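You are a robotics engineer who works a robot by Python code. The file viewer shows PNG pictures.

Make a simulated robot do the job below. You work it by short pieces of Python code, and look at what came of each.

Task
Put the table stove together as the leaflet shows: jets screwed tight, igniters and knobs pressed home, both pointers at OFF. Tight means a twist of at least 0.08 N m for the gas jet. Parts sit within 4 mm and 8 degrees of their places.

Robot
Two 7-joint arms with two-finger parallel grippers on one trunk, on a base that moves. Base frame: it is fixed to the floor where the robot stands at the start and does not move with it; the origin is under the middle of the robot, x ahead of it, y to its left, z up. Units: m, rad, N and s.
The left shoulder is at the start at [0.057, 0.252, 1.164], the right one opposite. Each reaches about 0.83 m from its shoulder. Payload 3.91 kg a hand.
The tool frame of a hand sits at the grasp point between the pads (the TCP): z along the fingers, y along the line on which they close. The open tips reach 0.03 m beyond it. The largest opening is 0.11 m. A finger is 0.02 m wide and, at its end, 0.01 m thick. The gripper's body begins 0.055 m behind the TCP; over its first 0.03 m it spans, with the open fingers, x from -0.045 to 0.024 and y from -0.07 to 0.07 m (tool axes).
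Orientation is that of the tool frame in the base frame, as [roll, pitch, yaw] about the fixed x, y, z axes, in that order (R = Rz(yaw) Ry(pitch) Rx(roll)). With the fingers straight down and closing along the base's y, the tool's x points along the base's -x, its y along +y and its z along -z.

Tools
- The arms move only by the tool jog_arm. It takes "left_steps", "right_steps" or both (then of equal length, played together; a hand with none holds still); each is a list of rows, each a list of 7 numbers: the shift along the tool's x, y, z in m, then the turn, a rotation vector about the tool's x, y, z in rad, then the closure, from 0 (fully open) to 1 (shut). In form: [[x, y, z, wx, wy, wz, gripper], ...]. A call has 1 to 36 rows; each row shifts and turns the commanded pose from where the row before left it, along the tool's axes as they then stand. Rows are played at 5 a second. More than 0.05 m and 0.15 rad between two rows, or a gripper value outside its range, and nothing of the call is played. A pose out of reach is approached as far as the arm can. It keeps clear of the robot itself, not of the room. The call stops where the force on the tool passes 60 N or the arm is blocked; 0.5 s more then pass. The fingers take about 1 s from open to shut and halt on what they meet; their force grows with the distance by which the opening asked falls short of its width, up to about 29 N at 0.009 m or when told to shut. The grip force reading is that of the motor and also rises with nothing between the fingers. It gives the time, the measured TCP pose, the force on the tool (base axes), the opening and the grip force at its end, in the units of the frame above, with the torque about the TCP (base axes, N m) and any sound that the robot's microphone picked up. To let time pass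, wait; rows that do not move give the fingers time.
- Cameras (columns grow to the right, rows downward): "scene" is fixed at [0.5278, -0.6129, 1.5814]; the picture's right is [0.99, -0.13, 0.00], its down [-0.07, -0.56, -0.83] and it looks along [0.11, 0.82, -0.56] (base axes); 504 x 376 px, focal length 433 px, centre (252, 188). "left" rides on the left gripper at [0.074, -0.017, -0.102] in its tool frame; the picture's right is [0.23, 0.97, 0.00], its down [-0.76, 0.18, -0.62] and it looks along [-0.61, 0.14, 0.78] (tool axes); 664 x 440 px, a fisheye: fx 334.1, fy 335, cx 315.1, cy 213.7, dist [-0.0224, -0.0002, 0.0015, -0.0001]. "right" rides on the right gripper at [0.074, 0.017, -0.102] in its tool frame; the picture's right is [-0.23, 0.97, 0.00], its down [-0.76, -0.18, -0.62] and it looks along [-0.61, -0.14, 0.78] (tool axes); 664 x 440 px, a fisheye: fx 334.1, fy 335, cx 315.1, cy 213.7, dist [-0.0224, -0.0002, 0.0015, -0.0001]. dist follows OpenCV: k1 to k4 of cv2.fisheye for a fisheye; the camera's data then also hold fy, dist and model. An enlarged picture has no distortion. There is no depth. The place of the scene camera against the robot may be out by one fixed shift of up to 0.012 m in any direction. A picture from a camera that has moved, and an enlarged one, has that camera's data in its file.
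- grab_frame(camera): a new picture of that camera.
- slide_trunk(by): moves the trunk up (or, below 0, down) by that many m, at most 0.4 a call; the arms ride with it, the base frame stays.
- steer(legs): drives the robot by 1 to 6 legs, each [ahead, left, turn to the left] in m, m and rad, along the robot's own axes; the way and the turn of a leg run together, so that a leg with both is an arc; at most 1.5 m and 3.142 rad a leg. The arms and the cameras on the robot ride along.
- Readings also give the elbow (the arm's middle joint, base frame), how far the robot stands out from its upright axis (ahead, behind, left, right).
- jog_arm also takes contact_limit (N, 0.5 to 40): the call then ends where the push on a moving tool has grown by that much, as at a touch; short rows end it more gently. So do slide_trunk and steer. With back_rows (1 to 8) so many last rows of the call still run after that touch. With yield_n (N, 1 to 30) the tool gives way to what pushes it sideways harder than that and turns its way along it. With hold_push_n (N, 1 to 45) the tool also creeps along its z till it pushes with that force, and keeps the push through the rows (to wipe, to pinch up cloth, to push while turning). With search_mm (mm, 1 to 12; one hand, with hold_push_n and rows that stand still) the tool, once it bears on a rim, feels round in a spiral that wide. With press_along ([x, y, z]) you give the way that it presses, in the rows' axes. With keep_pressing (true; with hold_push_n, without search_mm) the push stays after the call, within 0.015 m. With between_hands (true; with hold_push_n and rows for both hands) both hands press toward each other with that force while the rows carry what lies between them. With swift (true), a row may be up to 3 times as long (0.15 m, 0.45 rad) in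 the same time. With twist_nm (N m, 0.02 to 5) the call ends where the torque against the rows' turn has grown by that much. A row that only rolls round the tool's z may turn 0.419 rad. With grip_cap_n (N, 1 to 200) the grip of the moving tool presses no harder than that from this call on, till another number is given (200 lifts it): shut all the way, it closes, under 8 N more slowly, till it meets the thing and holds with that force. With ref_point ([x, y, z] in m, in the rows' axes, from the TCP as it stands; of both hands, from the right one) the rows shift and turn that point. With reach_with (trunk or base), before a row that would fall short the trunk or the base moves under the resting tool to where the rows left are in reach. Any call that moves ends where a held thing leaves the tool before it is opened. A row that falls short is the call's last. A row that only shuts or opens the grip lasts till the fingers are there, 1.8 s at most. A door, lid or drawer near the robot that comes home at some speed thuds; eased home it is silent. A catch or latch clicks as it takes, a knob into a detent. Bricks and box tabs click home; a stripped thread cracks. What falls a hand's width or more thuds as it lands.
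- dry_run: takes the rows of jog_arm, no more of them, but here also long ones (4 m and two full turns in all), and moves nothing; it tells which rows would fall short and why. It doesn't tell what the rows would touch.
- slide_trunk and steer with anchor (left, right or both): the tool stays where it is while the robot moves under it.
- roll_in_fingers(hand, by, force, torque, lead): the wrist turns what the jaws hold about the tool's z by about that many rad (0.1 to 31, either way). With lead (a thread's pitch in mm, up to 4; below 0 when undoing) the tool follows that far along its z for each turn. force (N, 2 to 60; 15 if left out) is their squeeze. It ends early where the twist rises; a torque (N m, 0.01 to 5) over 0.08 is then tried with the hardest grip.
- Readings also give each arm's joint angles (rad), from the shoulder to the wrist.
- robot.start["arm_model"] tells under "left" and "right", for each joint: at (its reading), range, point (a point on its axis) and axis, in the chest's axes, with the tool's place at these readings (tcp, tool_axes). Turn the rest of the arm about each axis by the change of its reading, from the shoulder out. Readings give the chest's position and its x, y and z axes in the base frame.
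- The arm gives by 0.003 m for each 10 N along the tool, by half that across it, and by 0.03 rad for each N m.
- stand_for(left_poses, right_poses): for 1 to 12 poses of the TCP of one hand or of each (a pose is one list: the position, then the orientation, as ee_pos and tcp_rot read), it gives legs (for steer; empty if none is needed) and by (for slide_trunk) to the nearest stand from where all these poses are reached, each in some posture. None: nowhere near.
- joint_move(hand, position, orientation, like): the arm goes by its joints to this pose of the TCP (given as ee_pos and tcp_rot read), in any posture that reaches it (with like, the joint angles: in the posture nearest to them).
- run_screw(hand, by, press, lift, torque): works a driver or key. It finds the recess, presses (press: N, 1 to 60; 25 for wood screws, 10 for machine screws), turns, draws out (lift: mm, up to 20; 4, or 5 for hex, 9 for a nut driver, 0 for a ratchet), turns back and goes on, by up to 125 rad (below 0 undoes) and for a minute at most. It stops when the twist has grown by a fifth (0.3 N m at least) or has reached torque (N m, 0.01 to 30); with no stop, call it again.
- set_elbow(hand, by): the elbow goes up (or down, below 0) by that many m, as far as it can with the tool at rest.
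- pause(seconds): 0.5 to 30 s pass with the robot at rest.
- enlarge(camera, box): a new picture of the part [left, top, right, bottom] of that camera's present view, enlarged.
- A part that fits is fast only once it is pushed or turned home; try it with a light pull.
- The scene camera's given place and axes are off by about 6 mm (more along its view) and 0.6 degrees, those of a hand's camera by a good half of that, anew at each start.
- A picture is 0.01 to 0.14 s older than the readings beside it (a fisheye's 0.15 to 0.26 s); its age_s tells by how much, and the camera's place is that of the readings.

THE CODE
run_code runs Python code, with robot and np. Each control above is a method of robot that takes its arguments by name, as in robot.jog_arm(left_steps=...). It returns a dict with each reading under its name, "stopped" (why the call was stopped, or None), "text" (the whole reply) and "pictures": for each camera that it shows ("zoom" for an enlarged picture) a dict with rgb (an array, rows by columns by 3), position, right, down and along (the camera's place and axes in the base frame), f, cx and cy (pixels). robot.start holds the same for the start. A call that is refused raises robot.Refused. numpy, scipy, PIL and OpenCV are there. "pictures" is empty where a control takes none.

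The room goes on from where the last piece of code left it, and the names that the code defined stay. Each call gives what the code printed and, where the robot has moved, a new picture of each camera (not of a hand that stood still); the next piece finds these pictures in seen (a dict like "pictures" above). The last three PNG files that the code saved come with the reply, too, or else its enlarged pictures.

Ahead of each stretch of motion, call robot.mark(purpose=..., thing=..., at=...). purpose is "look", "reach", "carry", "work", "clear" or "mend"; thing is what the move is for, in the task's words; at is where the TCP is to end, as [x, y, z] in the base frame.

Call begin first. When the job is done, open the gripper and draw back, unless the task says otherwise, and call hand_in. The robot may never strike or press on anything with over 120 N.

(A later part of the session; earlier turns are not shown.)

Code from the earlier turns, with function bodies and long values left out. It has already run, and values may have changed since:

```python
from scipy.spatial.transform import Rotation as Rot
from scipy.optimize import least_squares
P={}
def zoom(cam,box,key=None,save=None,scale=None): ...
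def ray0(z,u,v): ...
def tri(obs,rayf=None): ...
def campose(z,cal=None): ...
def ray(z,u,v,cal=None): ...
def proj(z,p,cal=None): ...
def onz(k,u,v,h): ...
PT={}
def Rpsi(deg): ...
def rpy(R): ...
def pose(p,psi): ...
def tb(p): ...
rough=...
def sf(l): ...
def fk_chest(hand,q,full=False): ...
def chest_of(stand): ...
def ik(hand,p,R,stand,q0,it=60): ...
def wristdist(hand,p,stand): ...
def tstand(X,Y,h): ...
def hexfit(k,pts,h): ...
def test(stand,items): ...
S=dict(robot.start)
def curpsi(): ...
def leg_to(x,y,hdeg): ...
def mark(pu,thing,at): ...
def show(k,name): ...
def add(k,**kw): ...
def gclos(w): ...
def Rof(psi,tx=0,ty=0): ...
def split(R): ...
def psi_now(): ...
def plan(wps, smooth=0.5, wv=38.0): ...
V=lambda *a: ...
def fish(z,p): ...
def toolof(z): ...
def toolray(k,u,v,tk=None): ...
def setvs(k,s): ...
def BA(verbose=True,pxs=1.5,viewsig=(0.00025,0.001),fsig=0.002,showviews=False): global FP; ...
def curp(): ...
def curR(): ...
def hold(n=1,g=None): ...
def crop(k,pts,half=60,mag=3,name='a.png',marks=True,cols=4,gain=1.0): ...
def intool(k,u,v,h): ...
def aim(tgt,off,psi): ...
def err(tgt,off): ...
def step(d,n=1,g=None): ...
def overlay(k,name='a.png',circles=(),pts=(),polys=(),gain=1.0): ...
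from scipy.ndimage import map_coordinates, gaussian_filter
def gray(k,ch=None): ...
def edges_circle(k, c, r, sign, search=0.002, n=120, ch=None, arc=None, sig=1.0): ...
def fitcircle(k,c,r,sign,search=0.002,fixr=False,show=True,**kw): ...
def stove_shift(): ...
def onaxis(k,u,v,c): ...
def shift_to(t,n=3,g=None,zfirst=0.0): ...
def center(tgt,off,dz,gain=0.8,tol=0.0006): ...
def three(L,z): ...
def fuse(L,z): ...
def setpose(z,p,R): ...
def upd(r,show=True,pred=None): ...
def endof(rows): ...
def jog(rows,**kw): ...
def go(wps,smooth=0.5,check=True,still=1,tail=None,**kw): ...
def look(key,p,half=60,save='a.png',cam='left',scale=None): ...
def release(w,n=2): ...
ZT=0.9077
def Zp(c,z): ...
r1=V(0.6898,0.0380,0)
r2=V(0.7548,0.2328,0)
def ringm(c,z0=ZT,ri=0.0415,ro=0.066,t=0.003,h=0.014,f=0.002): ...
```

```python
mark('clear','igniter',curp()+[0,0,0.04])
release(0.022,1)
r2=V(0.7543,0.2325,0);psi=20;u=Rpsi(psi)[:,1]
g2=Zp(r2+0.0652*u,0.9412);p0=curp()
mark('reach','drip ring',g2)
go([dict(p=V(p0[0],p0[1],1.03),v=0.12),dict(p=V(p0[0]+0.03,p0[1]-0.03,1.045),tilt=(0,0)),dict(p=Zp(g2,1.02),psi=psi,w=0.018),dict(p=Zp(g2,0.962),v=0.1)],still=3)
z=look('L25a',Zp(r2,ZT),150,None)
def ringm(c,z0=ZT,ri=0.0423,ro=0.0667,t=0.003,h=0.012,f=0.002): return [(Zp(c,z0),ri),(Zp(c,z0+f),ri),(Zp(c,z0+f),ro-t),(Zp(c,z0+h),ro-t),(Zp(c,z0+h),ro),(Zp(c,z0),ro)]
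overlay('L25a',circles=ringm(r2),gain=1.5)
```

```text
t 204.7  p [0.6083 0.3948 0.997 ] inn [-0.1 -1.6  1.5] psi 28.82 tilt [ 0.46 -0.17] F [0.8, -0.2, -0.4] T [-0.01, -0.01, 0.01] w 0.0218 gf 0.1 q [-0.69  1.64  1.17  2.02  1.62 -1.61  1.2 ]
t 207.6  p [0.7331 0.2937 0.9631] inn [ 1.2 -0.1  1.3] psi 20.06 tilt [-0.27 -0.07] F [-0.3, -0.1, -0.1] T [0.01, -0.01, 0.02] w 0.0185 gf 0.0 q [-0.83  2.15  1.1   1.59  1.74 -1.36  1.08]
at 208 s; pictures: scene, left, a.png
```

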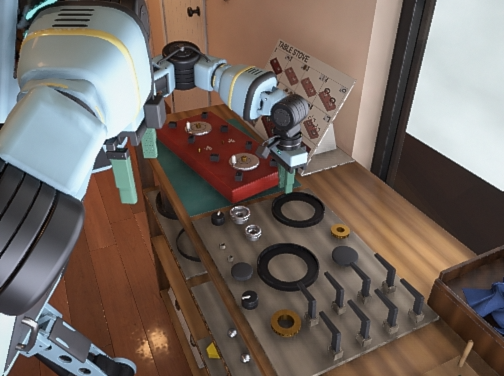

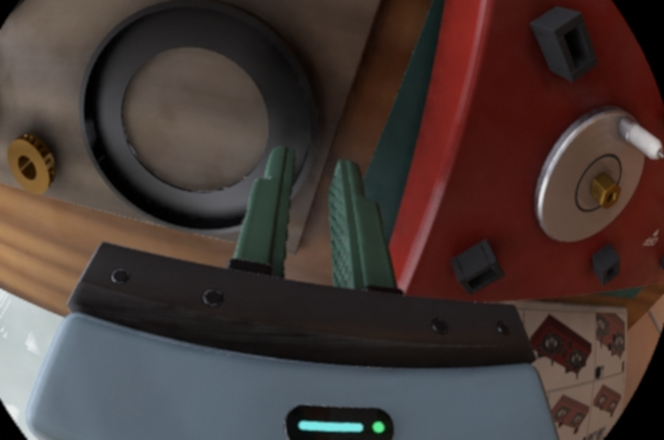

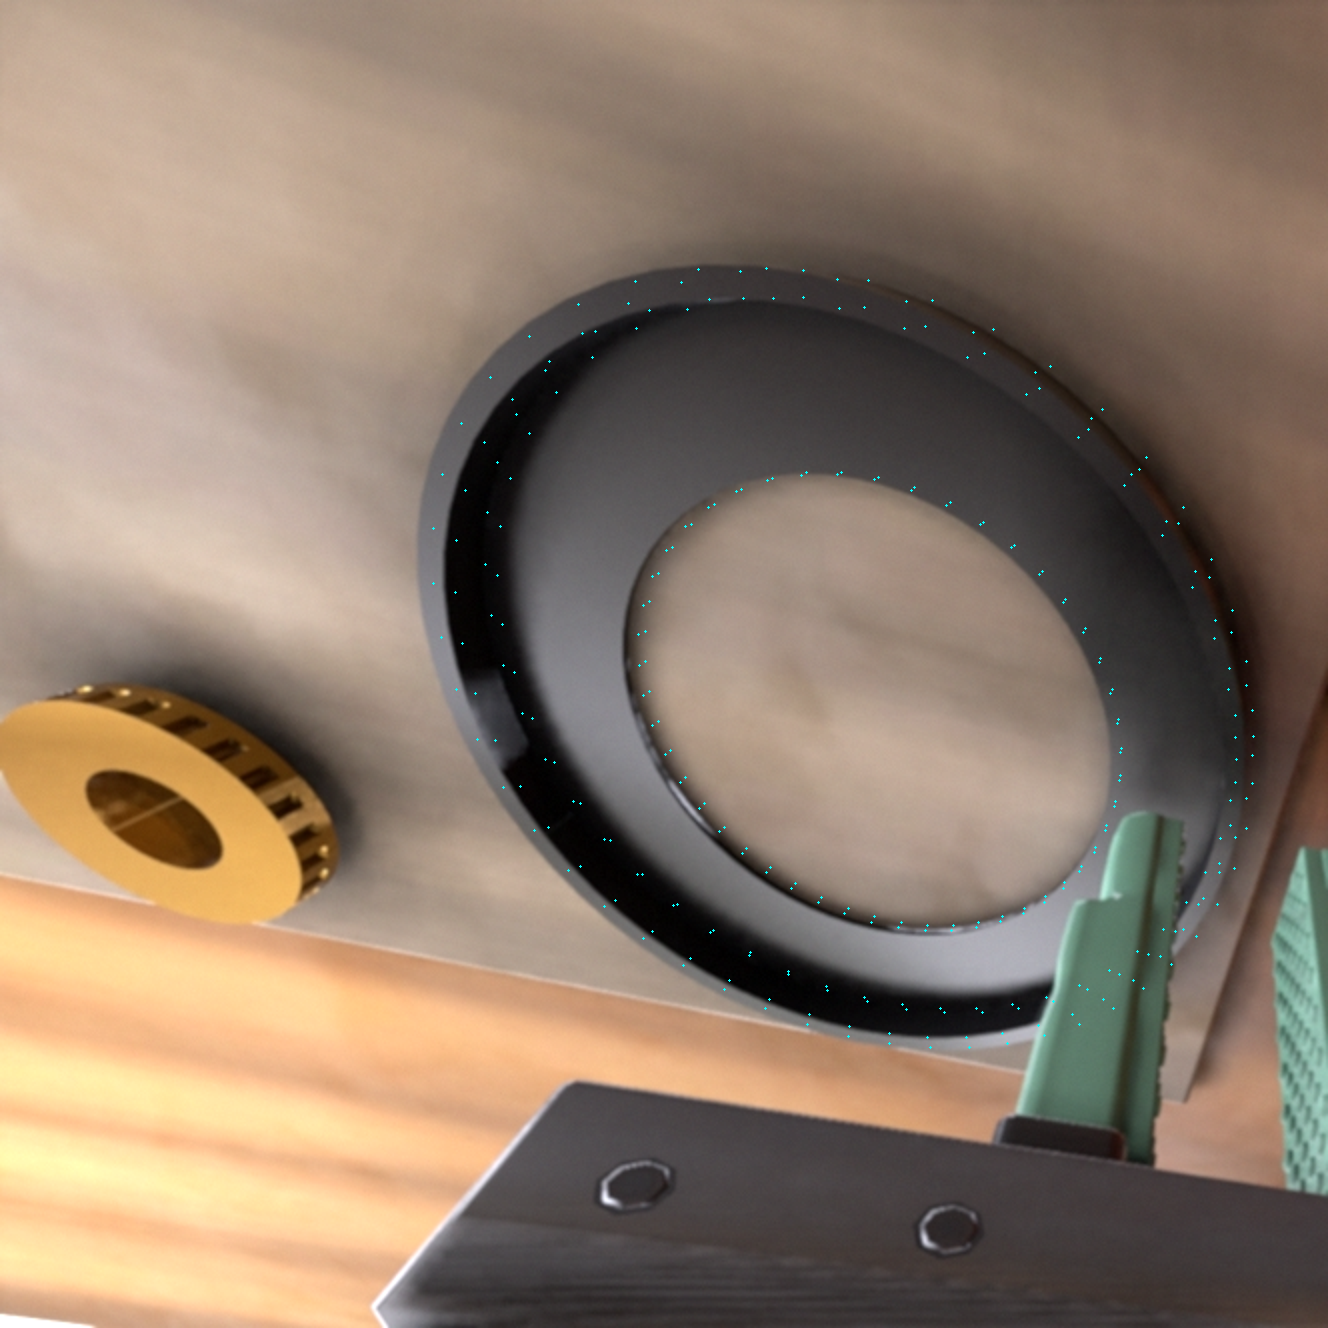

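```python
c,r=fitcircle('L25a',Zp(r2,ZT+0.0015),0.042,-1,0.003)
c2,r_=fitcircle('L25a',Zp(r2,ZT+0.012),0.0667,0,0.0025,arc=(200,380))
look('L25b',PT['crownS'],50,None)
cr=c
g2=Zp(cr+0.0652*u,0.9415)
jog(shift_to(g2,3)+hold(1),contact_limit=5)
```

```text
L25a c [754.31 230.9  909.2 ] r 41.04 inl 52/114 rms 0.10
L25a c [755.41 230.97 919.7 ] r 63.52 inl 117/119 rms 0.06
t 208.9  p [0.7318 0.2921 0.9406] inn [-0.3 -0.1 -1.2] psi 20.07 tilt [-0.28 -0.1 ] F [-0.1, 0.2, 0.1] T [-0.03, -0.02, 0.02] w 0.0185 gf 0.0 q [-0.86  2.16  1.08  1.6   1.73 -1.31  1.09]
at 209 s; pictures: scene, left, 262_zoom.png
```

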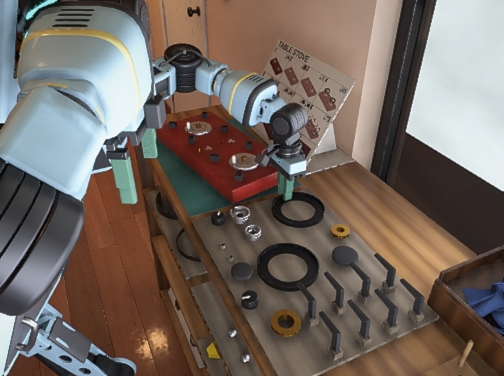

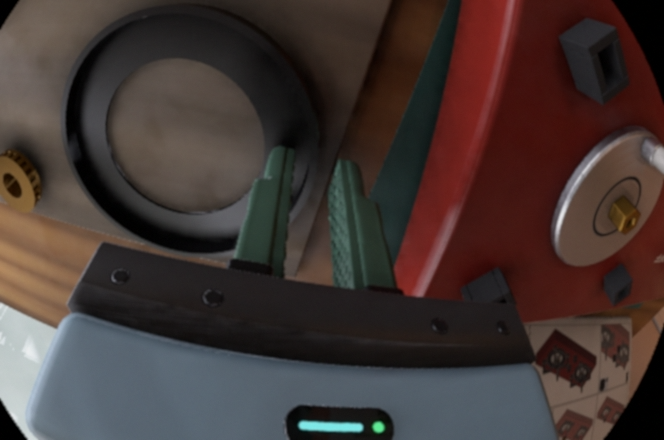

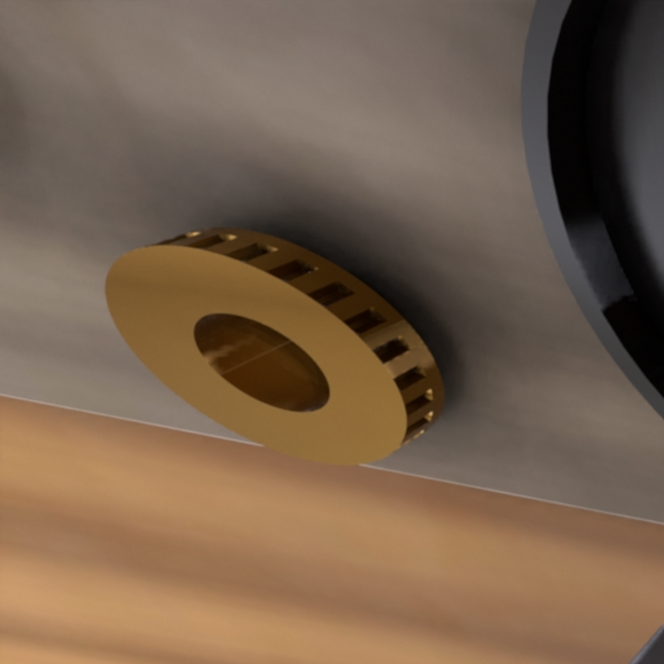

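```python
jog(hold(1,gclos(0.008))+hold(3,1.0))
z=look('L26a',Zp(cr,ZT),150,None);gz=curp()[2]
p0=curp();psi=29;uL=Rpsi(29)[:,1];gL=PT['ringL']+0.0652*uL
mark('carry','drip ring',Zp(gL,0.983))
go([dict(p=p0+[0,0,0.012],v=0.05),dict(p=Zp(p0,1.055),v=0.15,tilt=(0,0))],still=3)
z=look('L27a',curp()+curR()@V(0,-0.065,0.033),150,None)
cc=curp()+curR()@V(0,-0.0652,gz-ZT)
overlay('L27a',circles=ringm(cc,cc[2]),gain=1.5)
z=look('S27',cc,50,None,'scene');overlay('S27','b.png',circles=ringm(cc,cc[2]),gain=1.5)
```

```text
t 210.0  p [0.7318 0.2923 0.9403] inn [-0.   0.4 -0.6] psi 20.13 tilt [-0.24 -0.08] F [0.4, 0.0, 0.3] T [-0.02, 0.0, 0.05] w 0.0035 gf 29.1 q [-0.86  2.16  1.08  1.6   1.73 -1.31  1.09]
t 212.3  p [0.7318 0.2945 1.0559] inn [0.1 2.7 1.1] psi 19.93 tilt [0.01 0.  ] F [0.0, -0.7, -1.5] T [0.06, 0.0, 0.03] w 0.0035 gf 28.8 q [-0.69  2.17  1.16  1.56  1.82 -1.55  1.06]
at 212 s; pictures: scene, left, a.png, b.png
```

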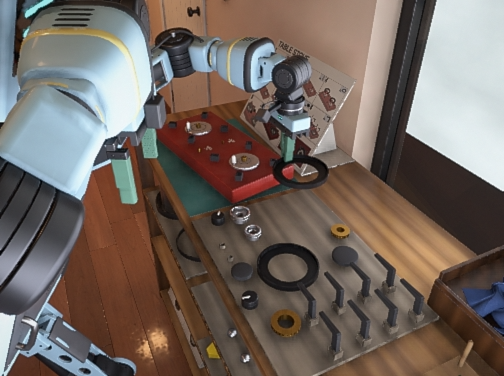

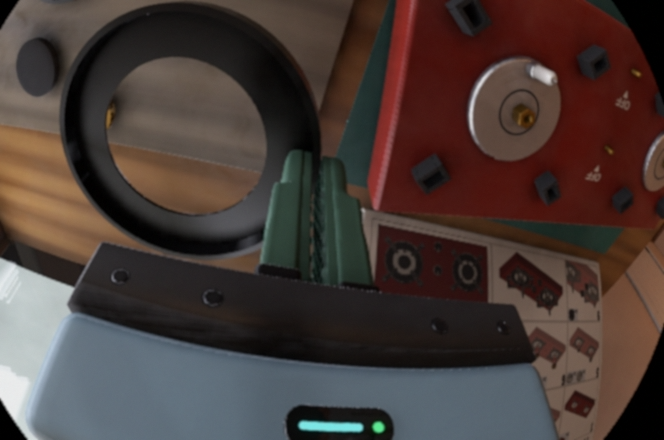

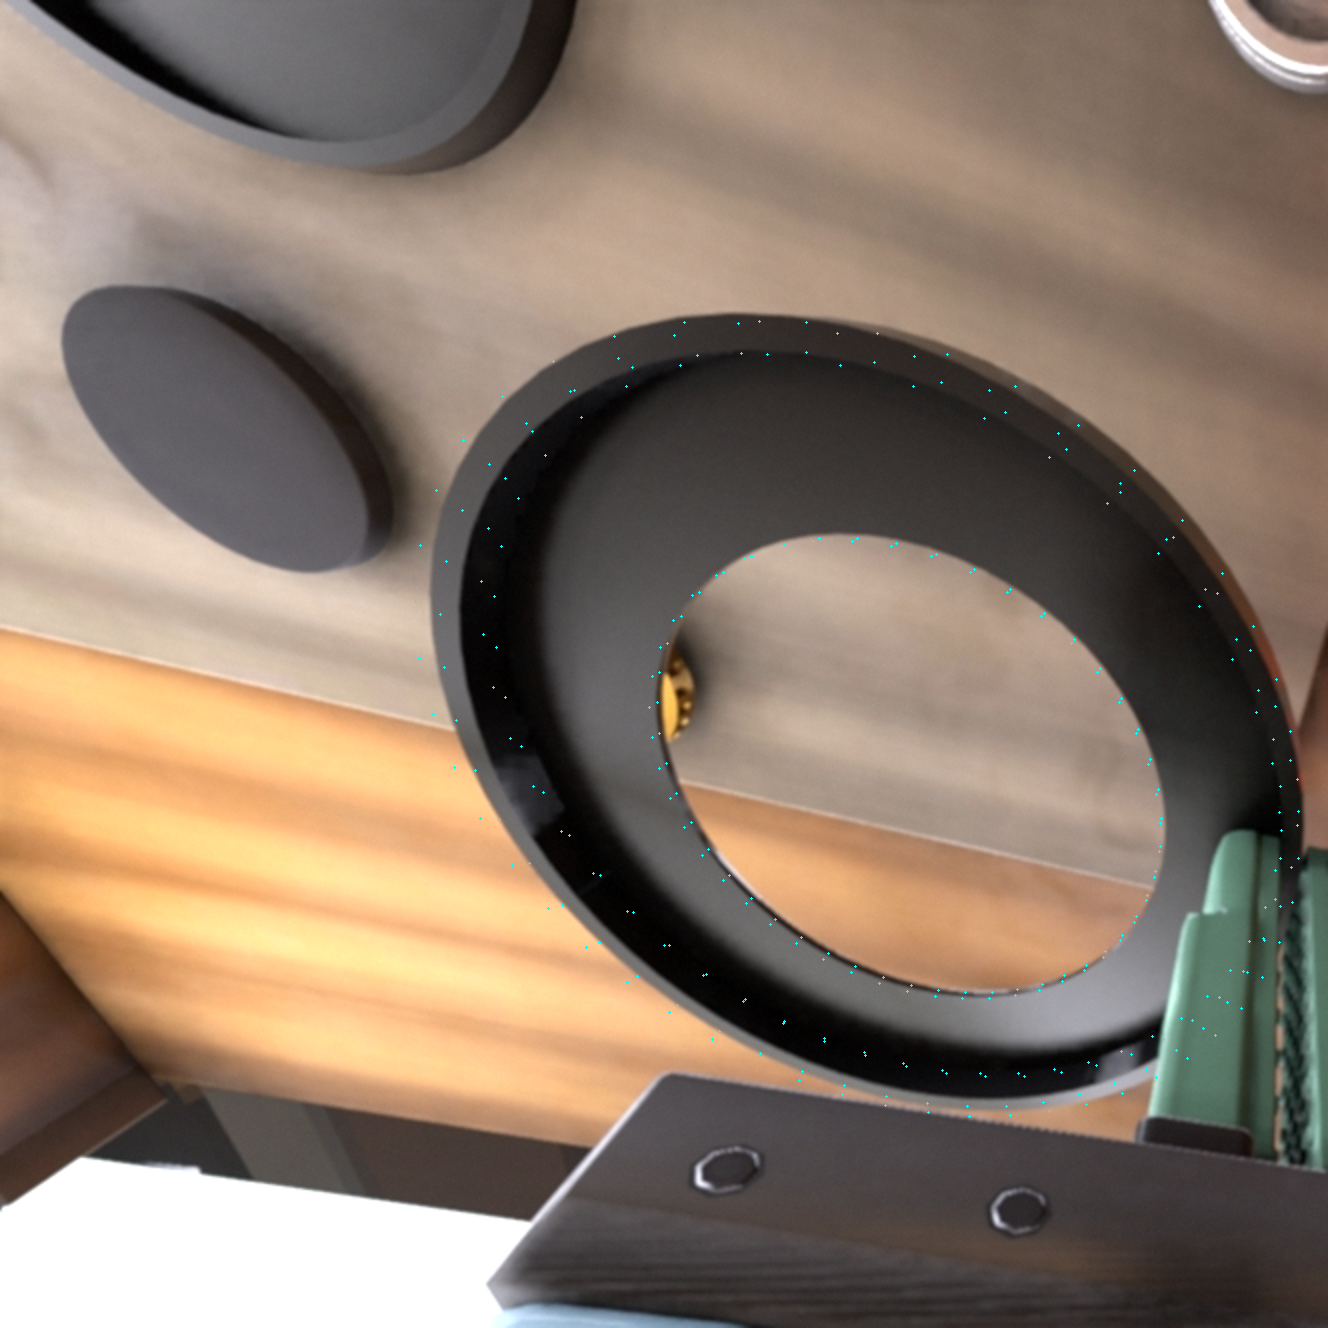

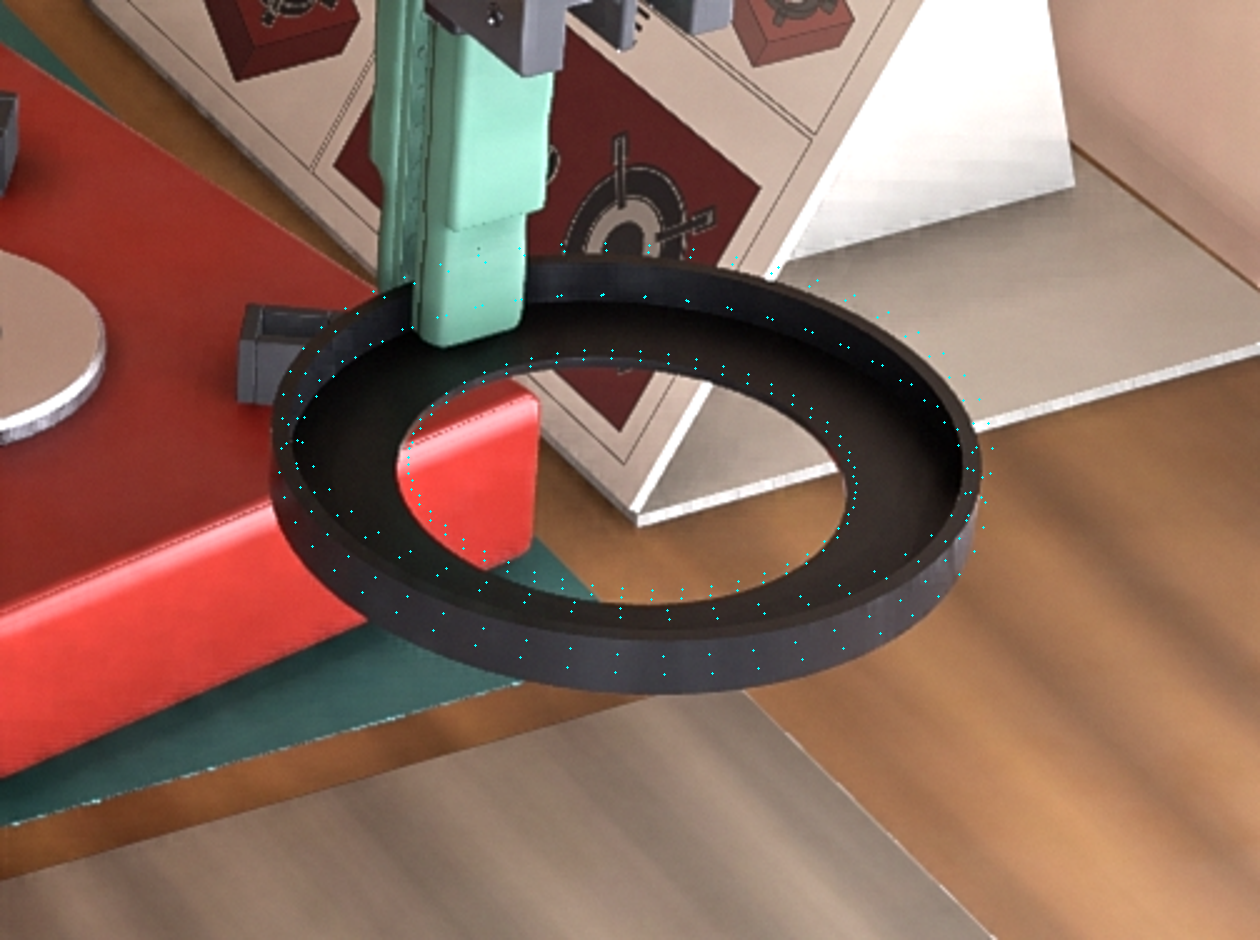

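```python
def circ3(c,tilt,r,h,A):
    Rt=Rot.from_rotvec([tilt[0],tilt[1],0]).as_matrix()
    return c+(np.c_[r*np.cos(A),r*np.sin(A),h+0*A])@Rt.T
def fitmodel(views,c,tilt=(0,0),search=(14,6,3),prior=(0.003,0.003,0.003,0.03,0.03),show=True):
    # views: list of (key,r,h,sign,arc)
    x=np.r_[c,tilt];x0=x.copy()
    Gs={k:gaussian_filter(gray(k),0.9) for k in set(v[0] for v in views)}
    for sr in search:
        M=[]
        for k,r,h,sign,arc in views:
            z=P[k];s=z['disp'];g=Gs[k];A=np.radians(np.arange(arc[0],arc[1],2.))
            uv=proj(z,circ3(x[:3],x[3:],r,h,A));tg=proj(z,circ3(x[:3],x[3:],r,h,A+0.01))-uv;ou=proj(z,circ3(x[:3],x[3:],r+0.0005,h,A))-uv
            n=np.c_[tg[:,1],-tg[:,0]];n/=np.linalg.norm(n,axis=1)[:,None];n*=np.sign((n*ou).sum(1))[:,None]
            ts=np.linspace(-sr,sr,57);Q=(uv[:,None]+ts[None,:,None]*n[:,None])/s
            ok=(Q.min((1,2))>2)&(Q[...,0].max(1)<g.shape[1]-3)&(Q[...,1].max(1)<g.shape[0]-3)
            pr=map_coordinates(g,[Q[...,1]-.5,Q[...,0]-.5],order=3,prefilter=False);d=np.gradient(pr,axis=1)/(ts[1]-ts[0]);d=np.abs(d) if sign==0 else d*sign
            i=d.argmax(1);ok&=(i>0)&(i<56)&(d.max(1)>0.5)
            M.append((k,r,h,A[ok],(uv+ts[i][:,None]*n)[ok],n[ok]))
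        def f(x): return np.concatenate([((proj(P[k],circ3(x[:3],x[3:],r,h,A))-E)*n).sum(1)/2 for k,r,h,A,E,n in M if len(A)]+[(x-x0)/prior])
        s=least_squares(f,x,loss='cauchy',x_scale=[1e-3]*3+[1e-2]*2);x=s.x
    if show: print('fit c',np.round(x[:3]*1000,2),'tilt deg',np.round(np.degrees(x[3:]),2),'n',[len(m[3]) for m in M],'med res px %.2f'%(2*np.median(np.abs(s.fun))))
    return x[:3],x[3:]
z=P['L26a'];c0=z['tp']+z['tR']@V(0,-0.0652,0.0326);c0[2]=ZT
a,ra=fitcircle('L26a',Zp(c0,ZT+0.012),0.0635,1,0.002,arc=(200,380));b,rb=fitcircle('L26a',Zp(c0,ZT+0.012),0.0667,1,0.002,arc=(220,390));d,rd=fitcircle('L26a',Zp(c0,ZT+0.002),0.042,-1,0.002,arc=(90,260))
for q in (a,b,d): print(z['tR'].T@(q-z['tp'])*1000)
z=P['L27a']
c,t=fitmodel([('L27a',ra,0.012,1,(200,380)),('L27a',rb,0.012,1,(220,390)),('L27a',rd,0.002,-1,(90,260))],cc-[0,0,0.001]);print(z['tR'].T@(c-z['tp'])*1000)
c,t=fitmodel([('S27',rb,0.0,1,(200,340)),('S27',rb,0.012,0,(20,80)),('S27',rd,0.002,-1,(200,340)),('S27',rd,0.0,-1,(20,160))],cc-[0,0,0.002],prior=(0.002,0.001,0.003,0.03,0.03));print(z['tR'].T@(c-z['tp'])*1000)
```

```text
L26a c [752.8  231.58 919.7 ] r 62.89 inl 116/119 rms 0.05
L26a c [752.95 231.66 919.7 ] r 66.54 inl 97/101 rms 0.06
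L26a c [753.41 231.37 909.7 ] r 42.28 inl 82/93 rms 0.04
[  1.1553 -64.1589  20.8741]
[  0.9863 -64.1354  20.874 ]
[  0.6558 -64.5249  30.8758]
fit c [ 752.97  233.6  1022.4 ] tilt deg [0.91 0.37] n [83, 85, 84] med res px 0.32
[  0.8951 -64.478   33.4866]
fit c [ 749.24  224.67 1026.48] tilt deg [0.86 1.02] n [59, 23, 69, 41] med res px 1.33
[  7.4459 -71.597   29.4012]
at 212 s; pictures: none, as the robot has not moved
```

```python
off=V(0.0009,-0.0644,0.0335);tl=np.radians([-0.8,-0.5]);ZS=0.9494
cL=Zp(PT['ringL'],ZS);t=cL-Rof(29,*tl)@off
go([dict(p=V(0.66,0.47,1.06)),dict(p=Zp(t,1.06)+[0.005,-0.012,0],psi=29,tilt=tl),dict(p=Zp(t,1.028),v=0.1)],still=3)
z=look('L28a',curp()+curR()@V(0,-0.065,0.045),130,None)
c,r=fitcircle('L28a',PT['ringL'],0.0245,1,0.003)
cc=curp()+curR()@off
overlay('L28a',circles=[(cc+[0,0,0.002],rd),(PT['ringL'],0.0245),(Zp(cL,0.954),0.0418)],gain=1.3)
err(Zp(c,ZS),off);
```

```text
t 216.2  p [0.4858 0.6885 1.0281] inn [-0.3 -0.2  0.1] psi 29.02 tilt [-0.86 -0.14] F [0.1, -0.5, -1.2] T [0.07, 0.07, -0.01] w 0.0035 gf 28.8 q [-0.73  1.18  1.52  1.53  1.4  -1.9   0.23]
L28a c [517.42 632.11 955.41] r 24.44 inl 116/119 rms 0.03
part-target mm [-1.06 -0.89 46.09]
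at 216 s; pictures: scene, left, a.png
```

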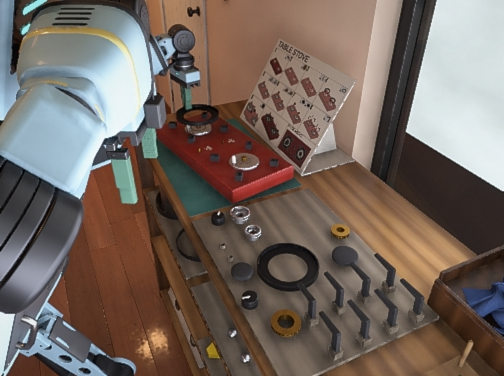

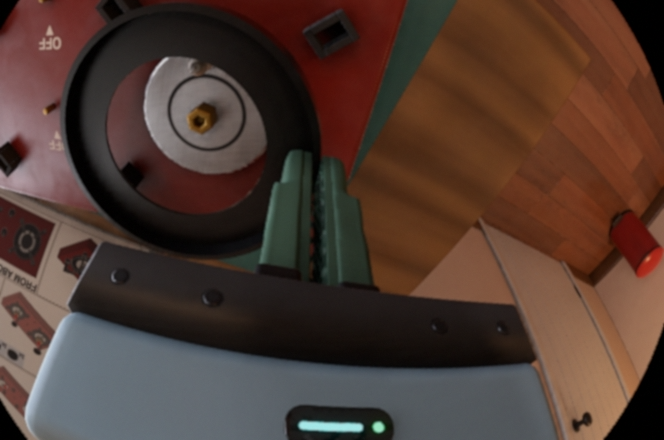

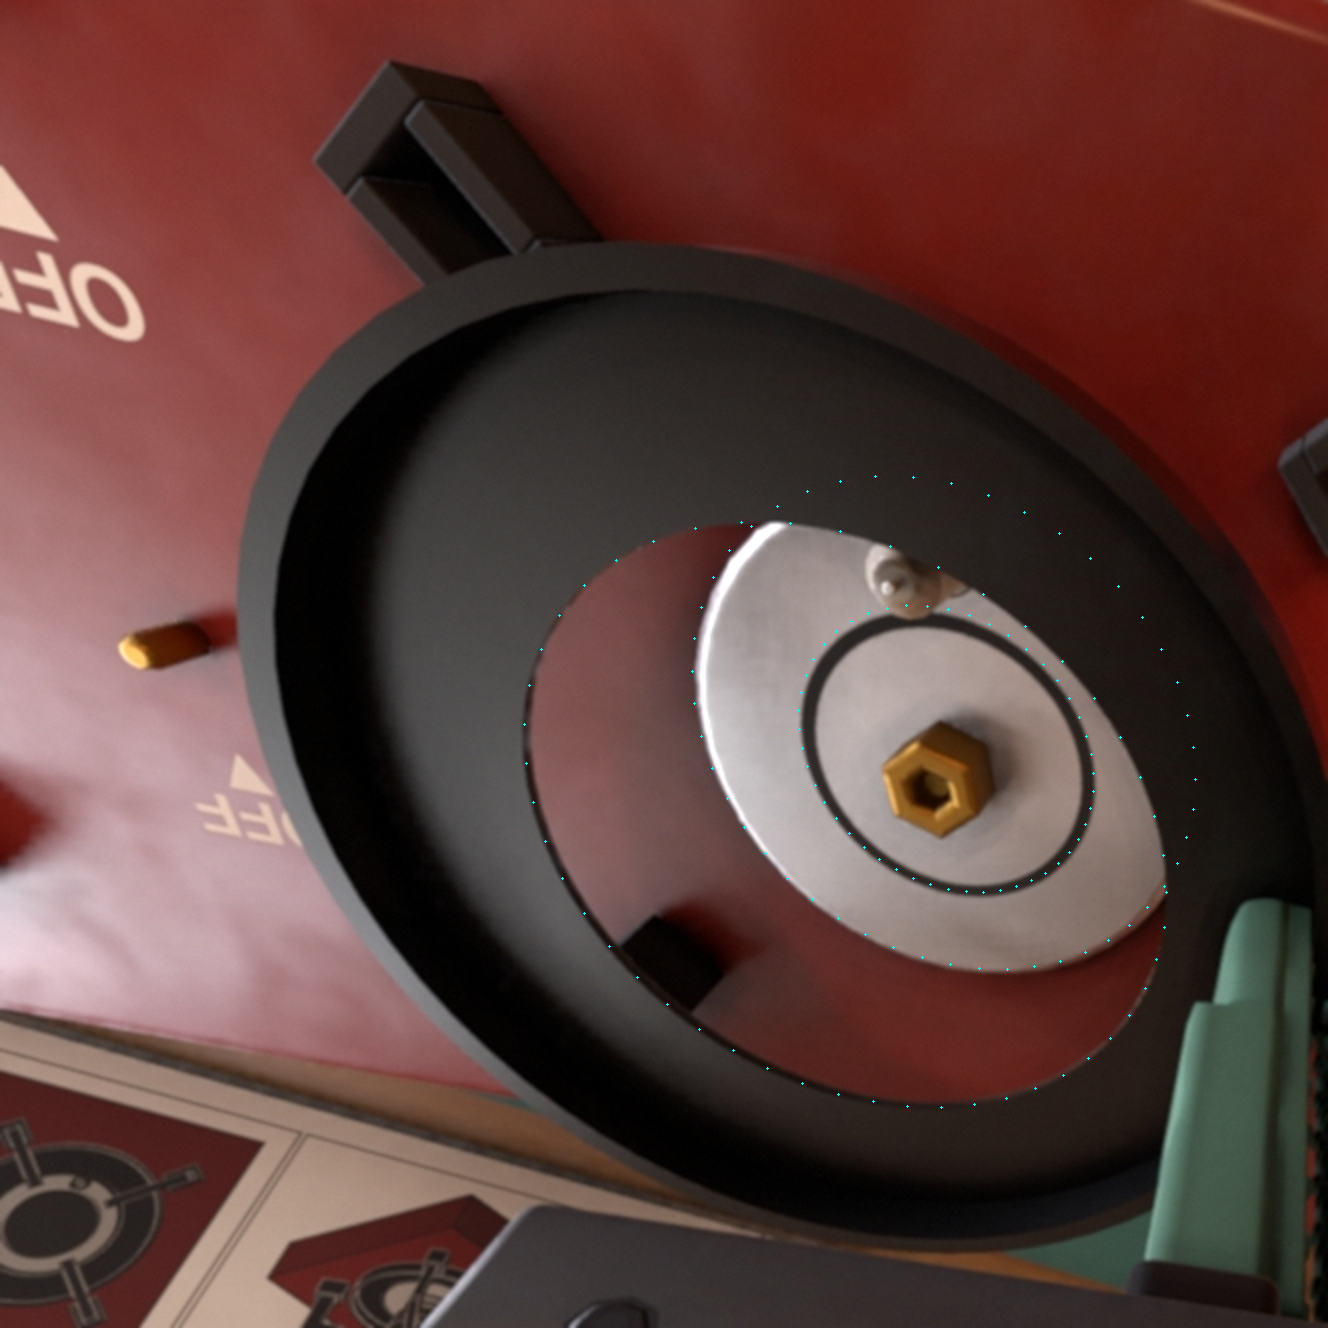

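```python
def ring_fit_now(key,cen,r0):
    z=look(key,curp()+curR()@V(0,-0.065,0.04),130,None)
    c,r=fitcircle(key,cen,r0,1,0.003);return Zp(c,ZS)
tg=Zp(c,ZS);e=err(tg,off)/1000
jog(step([-0.8*e[0],-0.8*e[1],-0.008],1)+step([0,0,-(e[2]-0.008-0.009)],6)+hold(3),contact_limit=4)
tg=ring_fit_now('L29a',PT['ringL'],0.0245);e=err(tg,off)/1000
overlay('L29a',gain=1.3)
```

```text
part-target mm [-1.06 -0.89 46.09]
t 218.5  p [0.4867 0.6886 0.9915] inn [ 0.1 -0.8  0.7] psi 28.99 tilt [-0.84 -0.17] F [-0.1, 0.3, -1.4] T [0.11, 0.06, -0.02] w 0.0035 gf 28.8 q [-0.72  1.15  1.42  1.54  1.4  -1.81  0.23]
L29a c [516.92 632.14 955.41] r 24.30 inl 115/117 rms 0.02
part-target mm [ 0.35 -0.78  9.55]
at 219 s; pictures: scene, left, a.png
```

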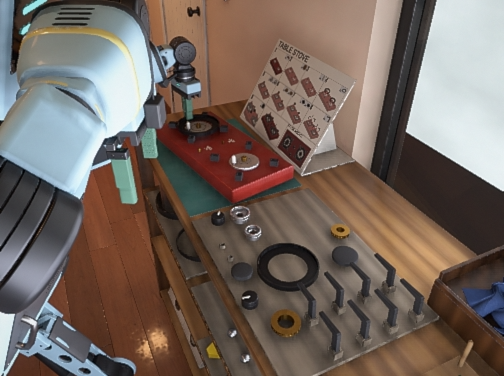

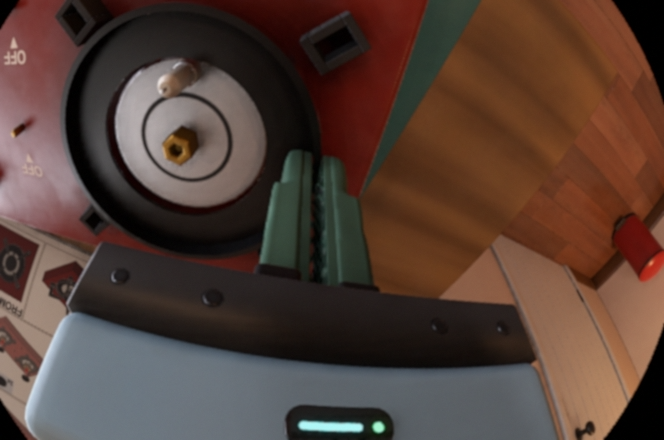

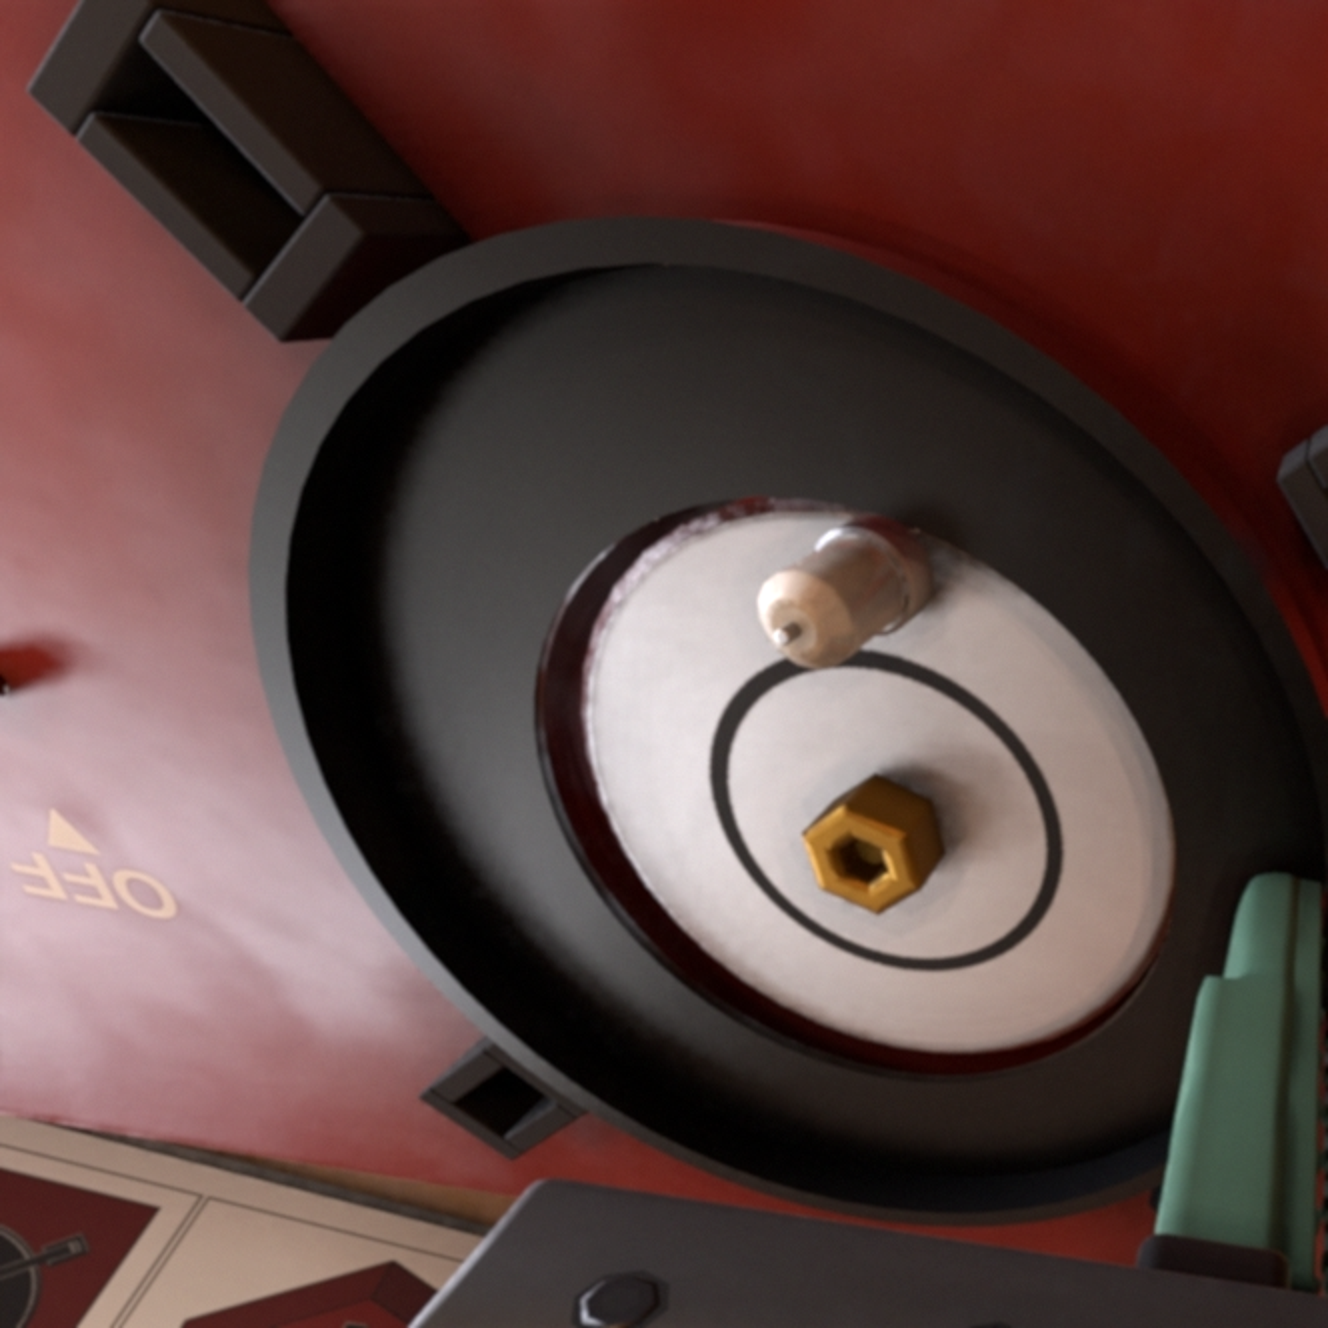

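```python
jog(step([-0.0001,0.0005,-0.002],1)+step([0,0,-0.012],8),contact_limit=4)
err(tg,off)
z=look('L30a',curp()+curR()@V(0,-0.065,0.04),130,None);overlay('L30a',gain=1.3)
zoom('scene',[160,100,244,163],'tmp','b.png');
```

```text
t 220.7 STOP p [0.4864 0.6893 0.9826] inn None psi 28.98 tilt [-0.74 -0.34] F [-0.5, 0.4, -0.4] T [0.07, -0.04, 0.01] w 0.0035 gf 28.8 q [-0.75  1.15  1.41  1.54  1.42 -1.77  0.23]
    stopped in row 8 (left hand): the force on the tool changed by as much as was asked; the commanded pose now lies on the row's line, as far along as the tool got
part-target mm [ 0.13 -0.01  0.61]
at 221 s; pictures: scene, left, a.png, b.png
```

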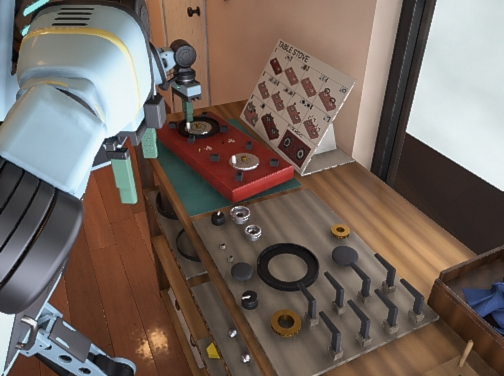

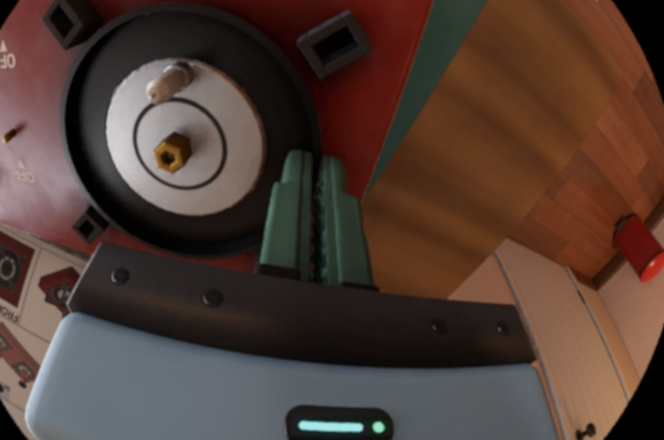

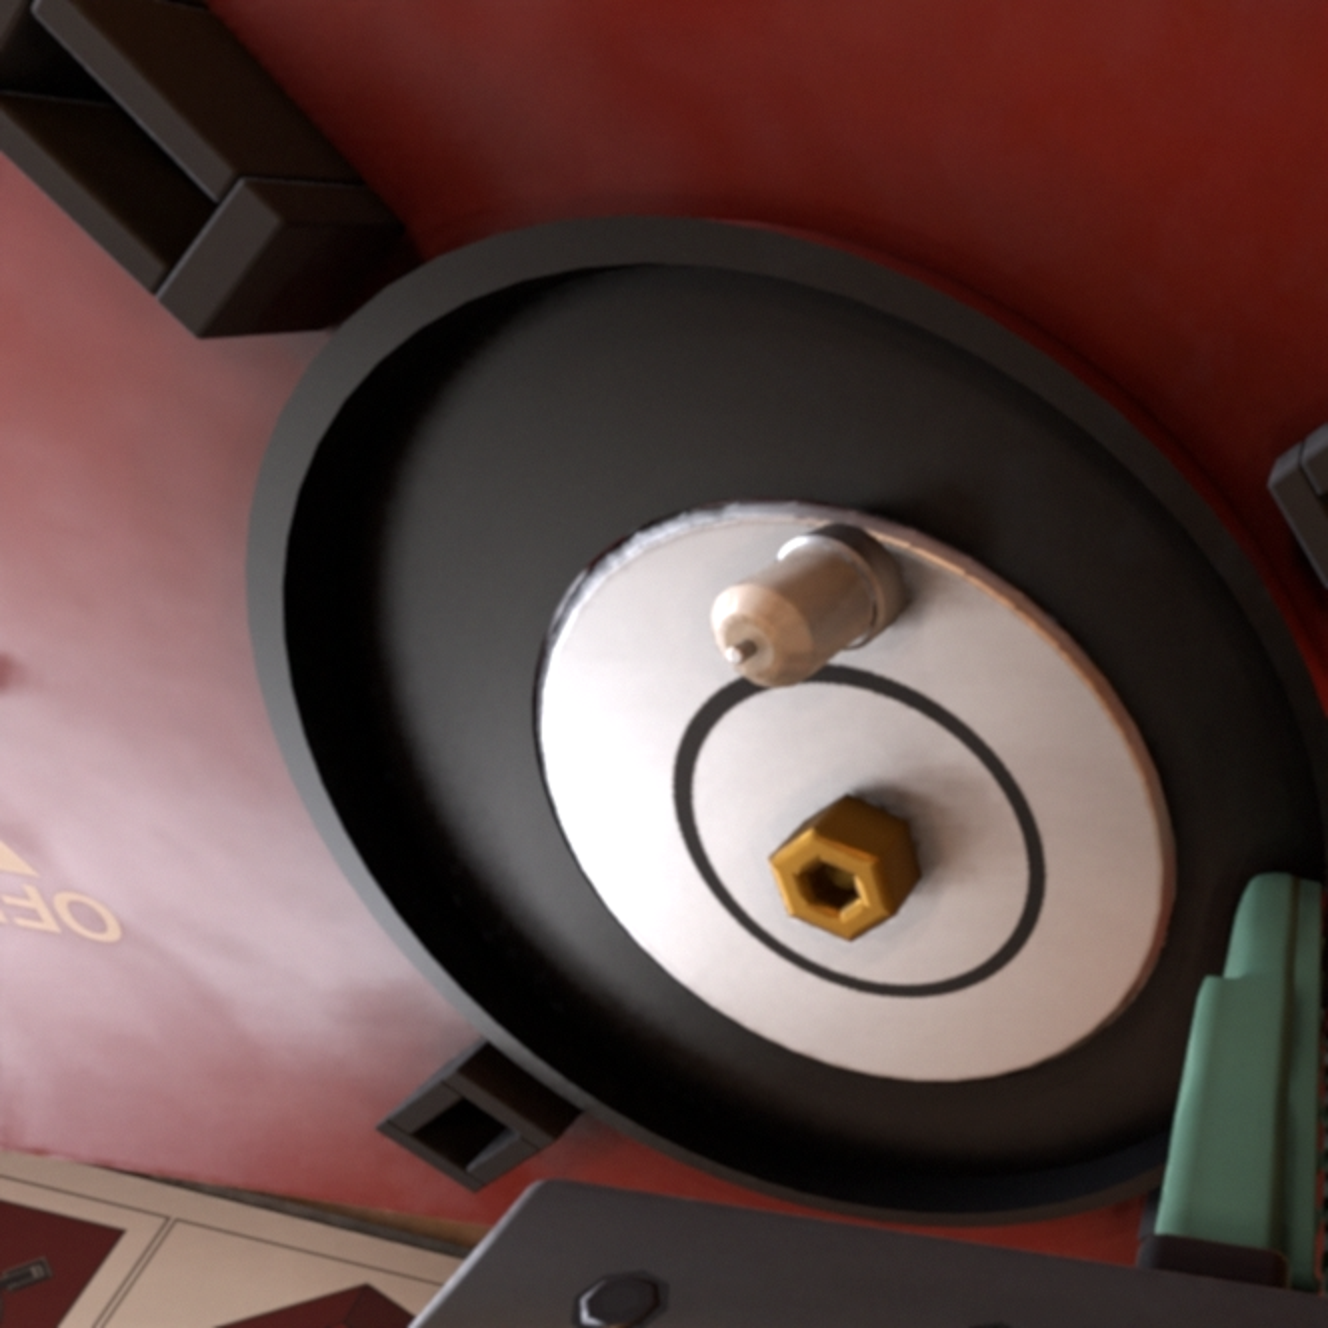

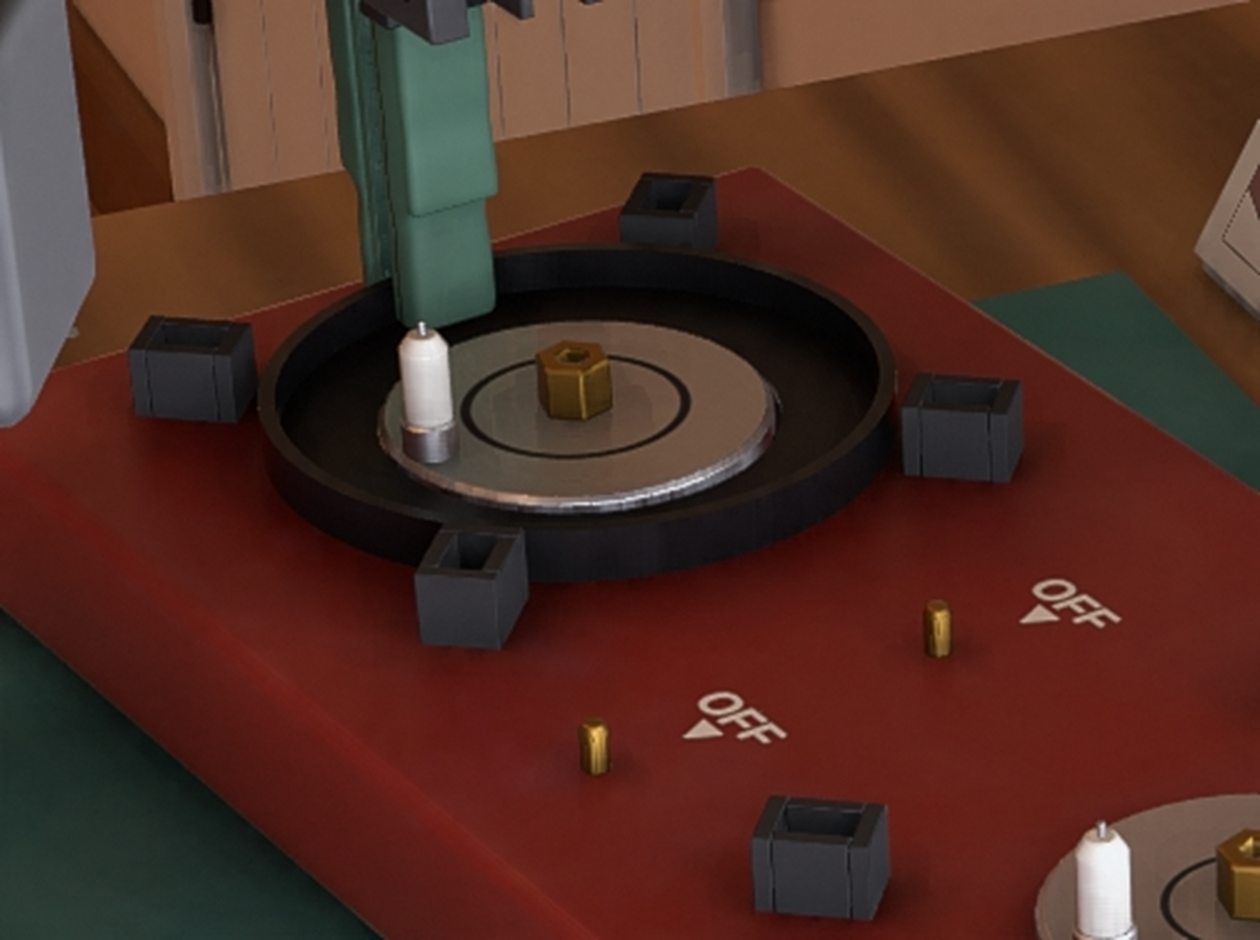

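```python
mark('clear','drip ring',curp()+[0,0,0.05])
release(0.016,1)
r1=V(0.6903,0.0368,0);psi=20;u=Rpsi(psi)[:,1]
g1=Zp(r1+0.0645*u,0.9412);p0=curp()
mark('reach','drip ring',g1)
go([dict(p=V(p0[0],p0[1],1.035),v=0.12),dict(p=V(p0[0]+0.015,p0[1]-0.04,1.055),tilt=(0,0)),dict(p=Zp(g1,1.045)+[-0.01,0.04,0],psi=psi,w=0.018),dict(p=Zp(g1,1.01)),dict(p=Zp(g1,0.962),v=0.1)],still=3)
z=look('L31a',Zp(r1,ZT),150,None)
c,r=fitcircle('L31a',Zp(r1,ZT+0.012),0.0629,1,0.0035,arc=(200,380))
overlay('L31a',circles=ringm(c,t=0.0038),gain=1.5)
look('L31b',PT['sup0t']+[0.01,-0.04,0],60,'b.png');look('L31c',PT['baseS'],65,None);look('L31d',PT['crownL'],50,None);
```

```text
t 221.2  p [0.4855 0.6888 0.9831] inn [-1.4 -0.8  0.8] psi 29.06 tilt [-0.73 -0.29] F [-0.1, 0.0, -0.3] T [-0.01, 0.0, 0.0] w 0.0157 gf 0.1 q [-0.75  1.14  1.41  1.54  1.42 -1.77  0.24]
t 226.5  p [0.6681 0.0976 0.9639] inn [-0.1  0.2  1.9] psi 19.73 tilt [-0.2  -0.02] F [-0.2, -0.3, -0.1] T [-0.01, 0.0, 0.01] w 0.0177 gf 0.1 q [-0.96  2.49  1.29  1.77  1.69 -1.38  1.61]
L31a c [689.51  37.48 919.7 ] r 63.45 inl 116/120 rms 0.05
at 227 s; pictures: scene, left, a.png, b.png
```

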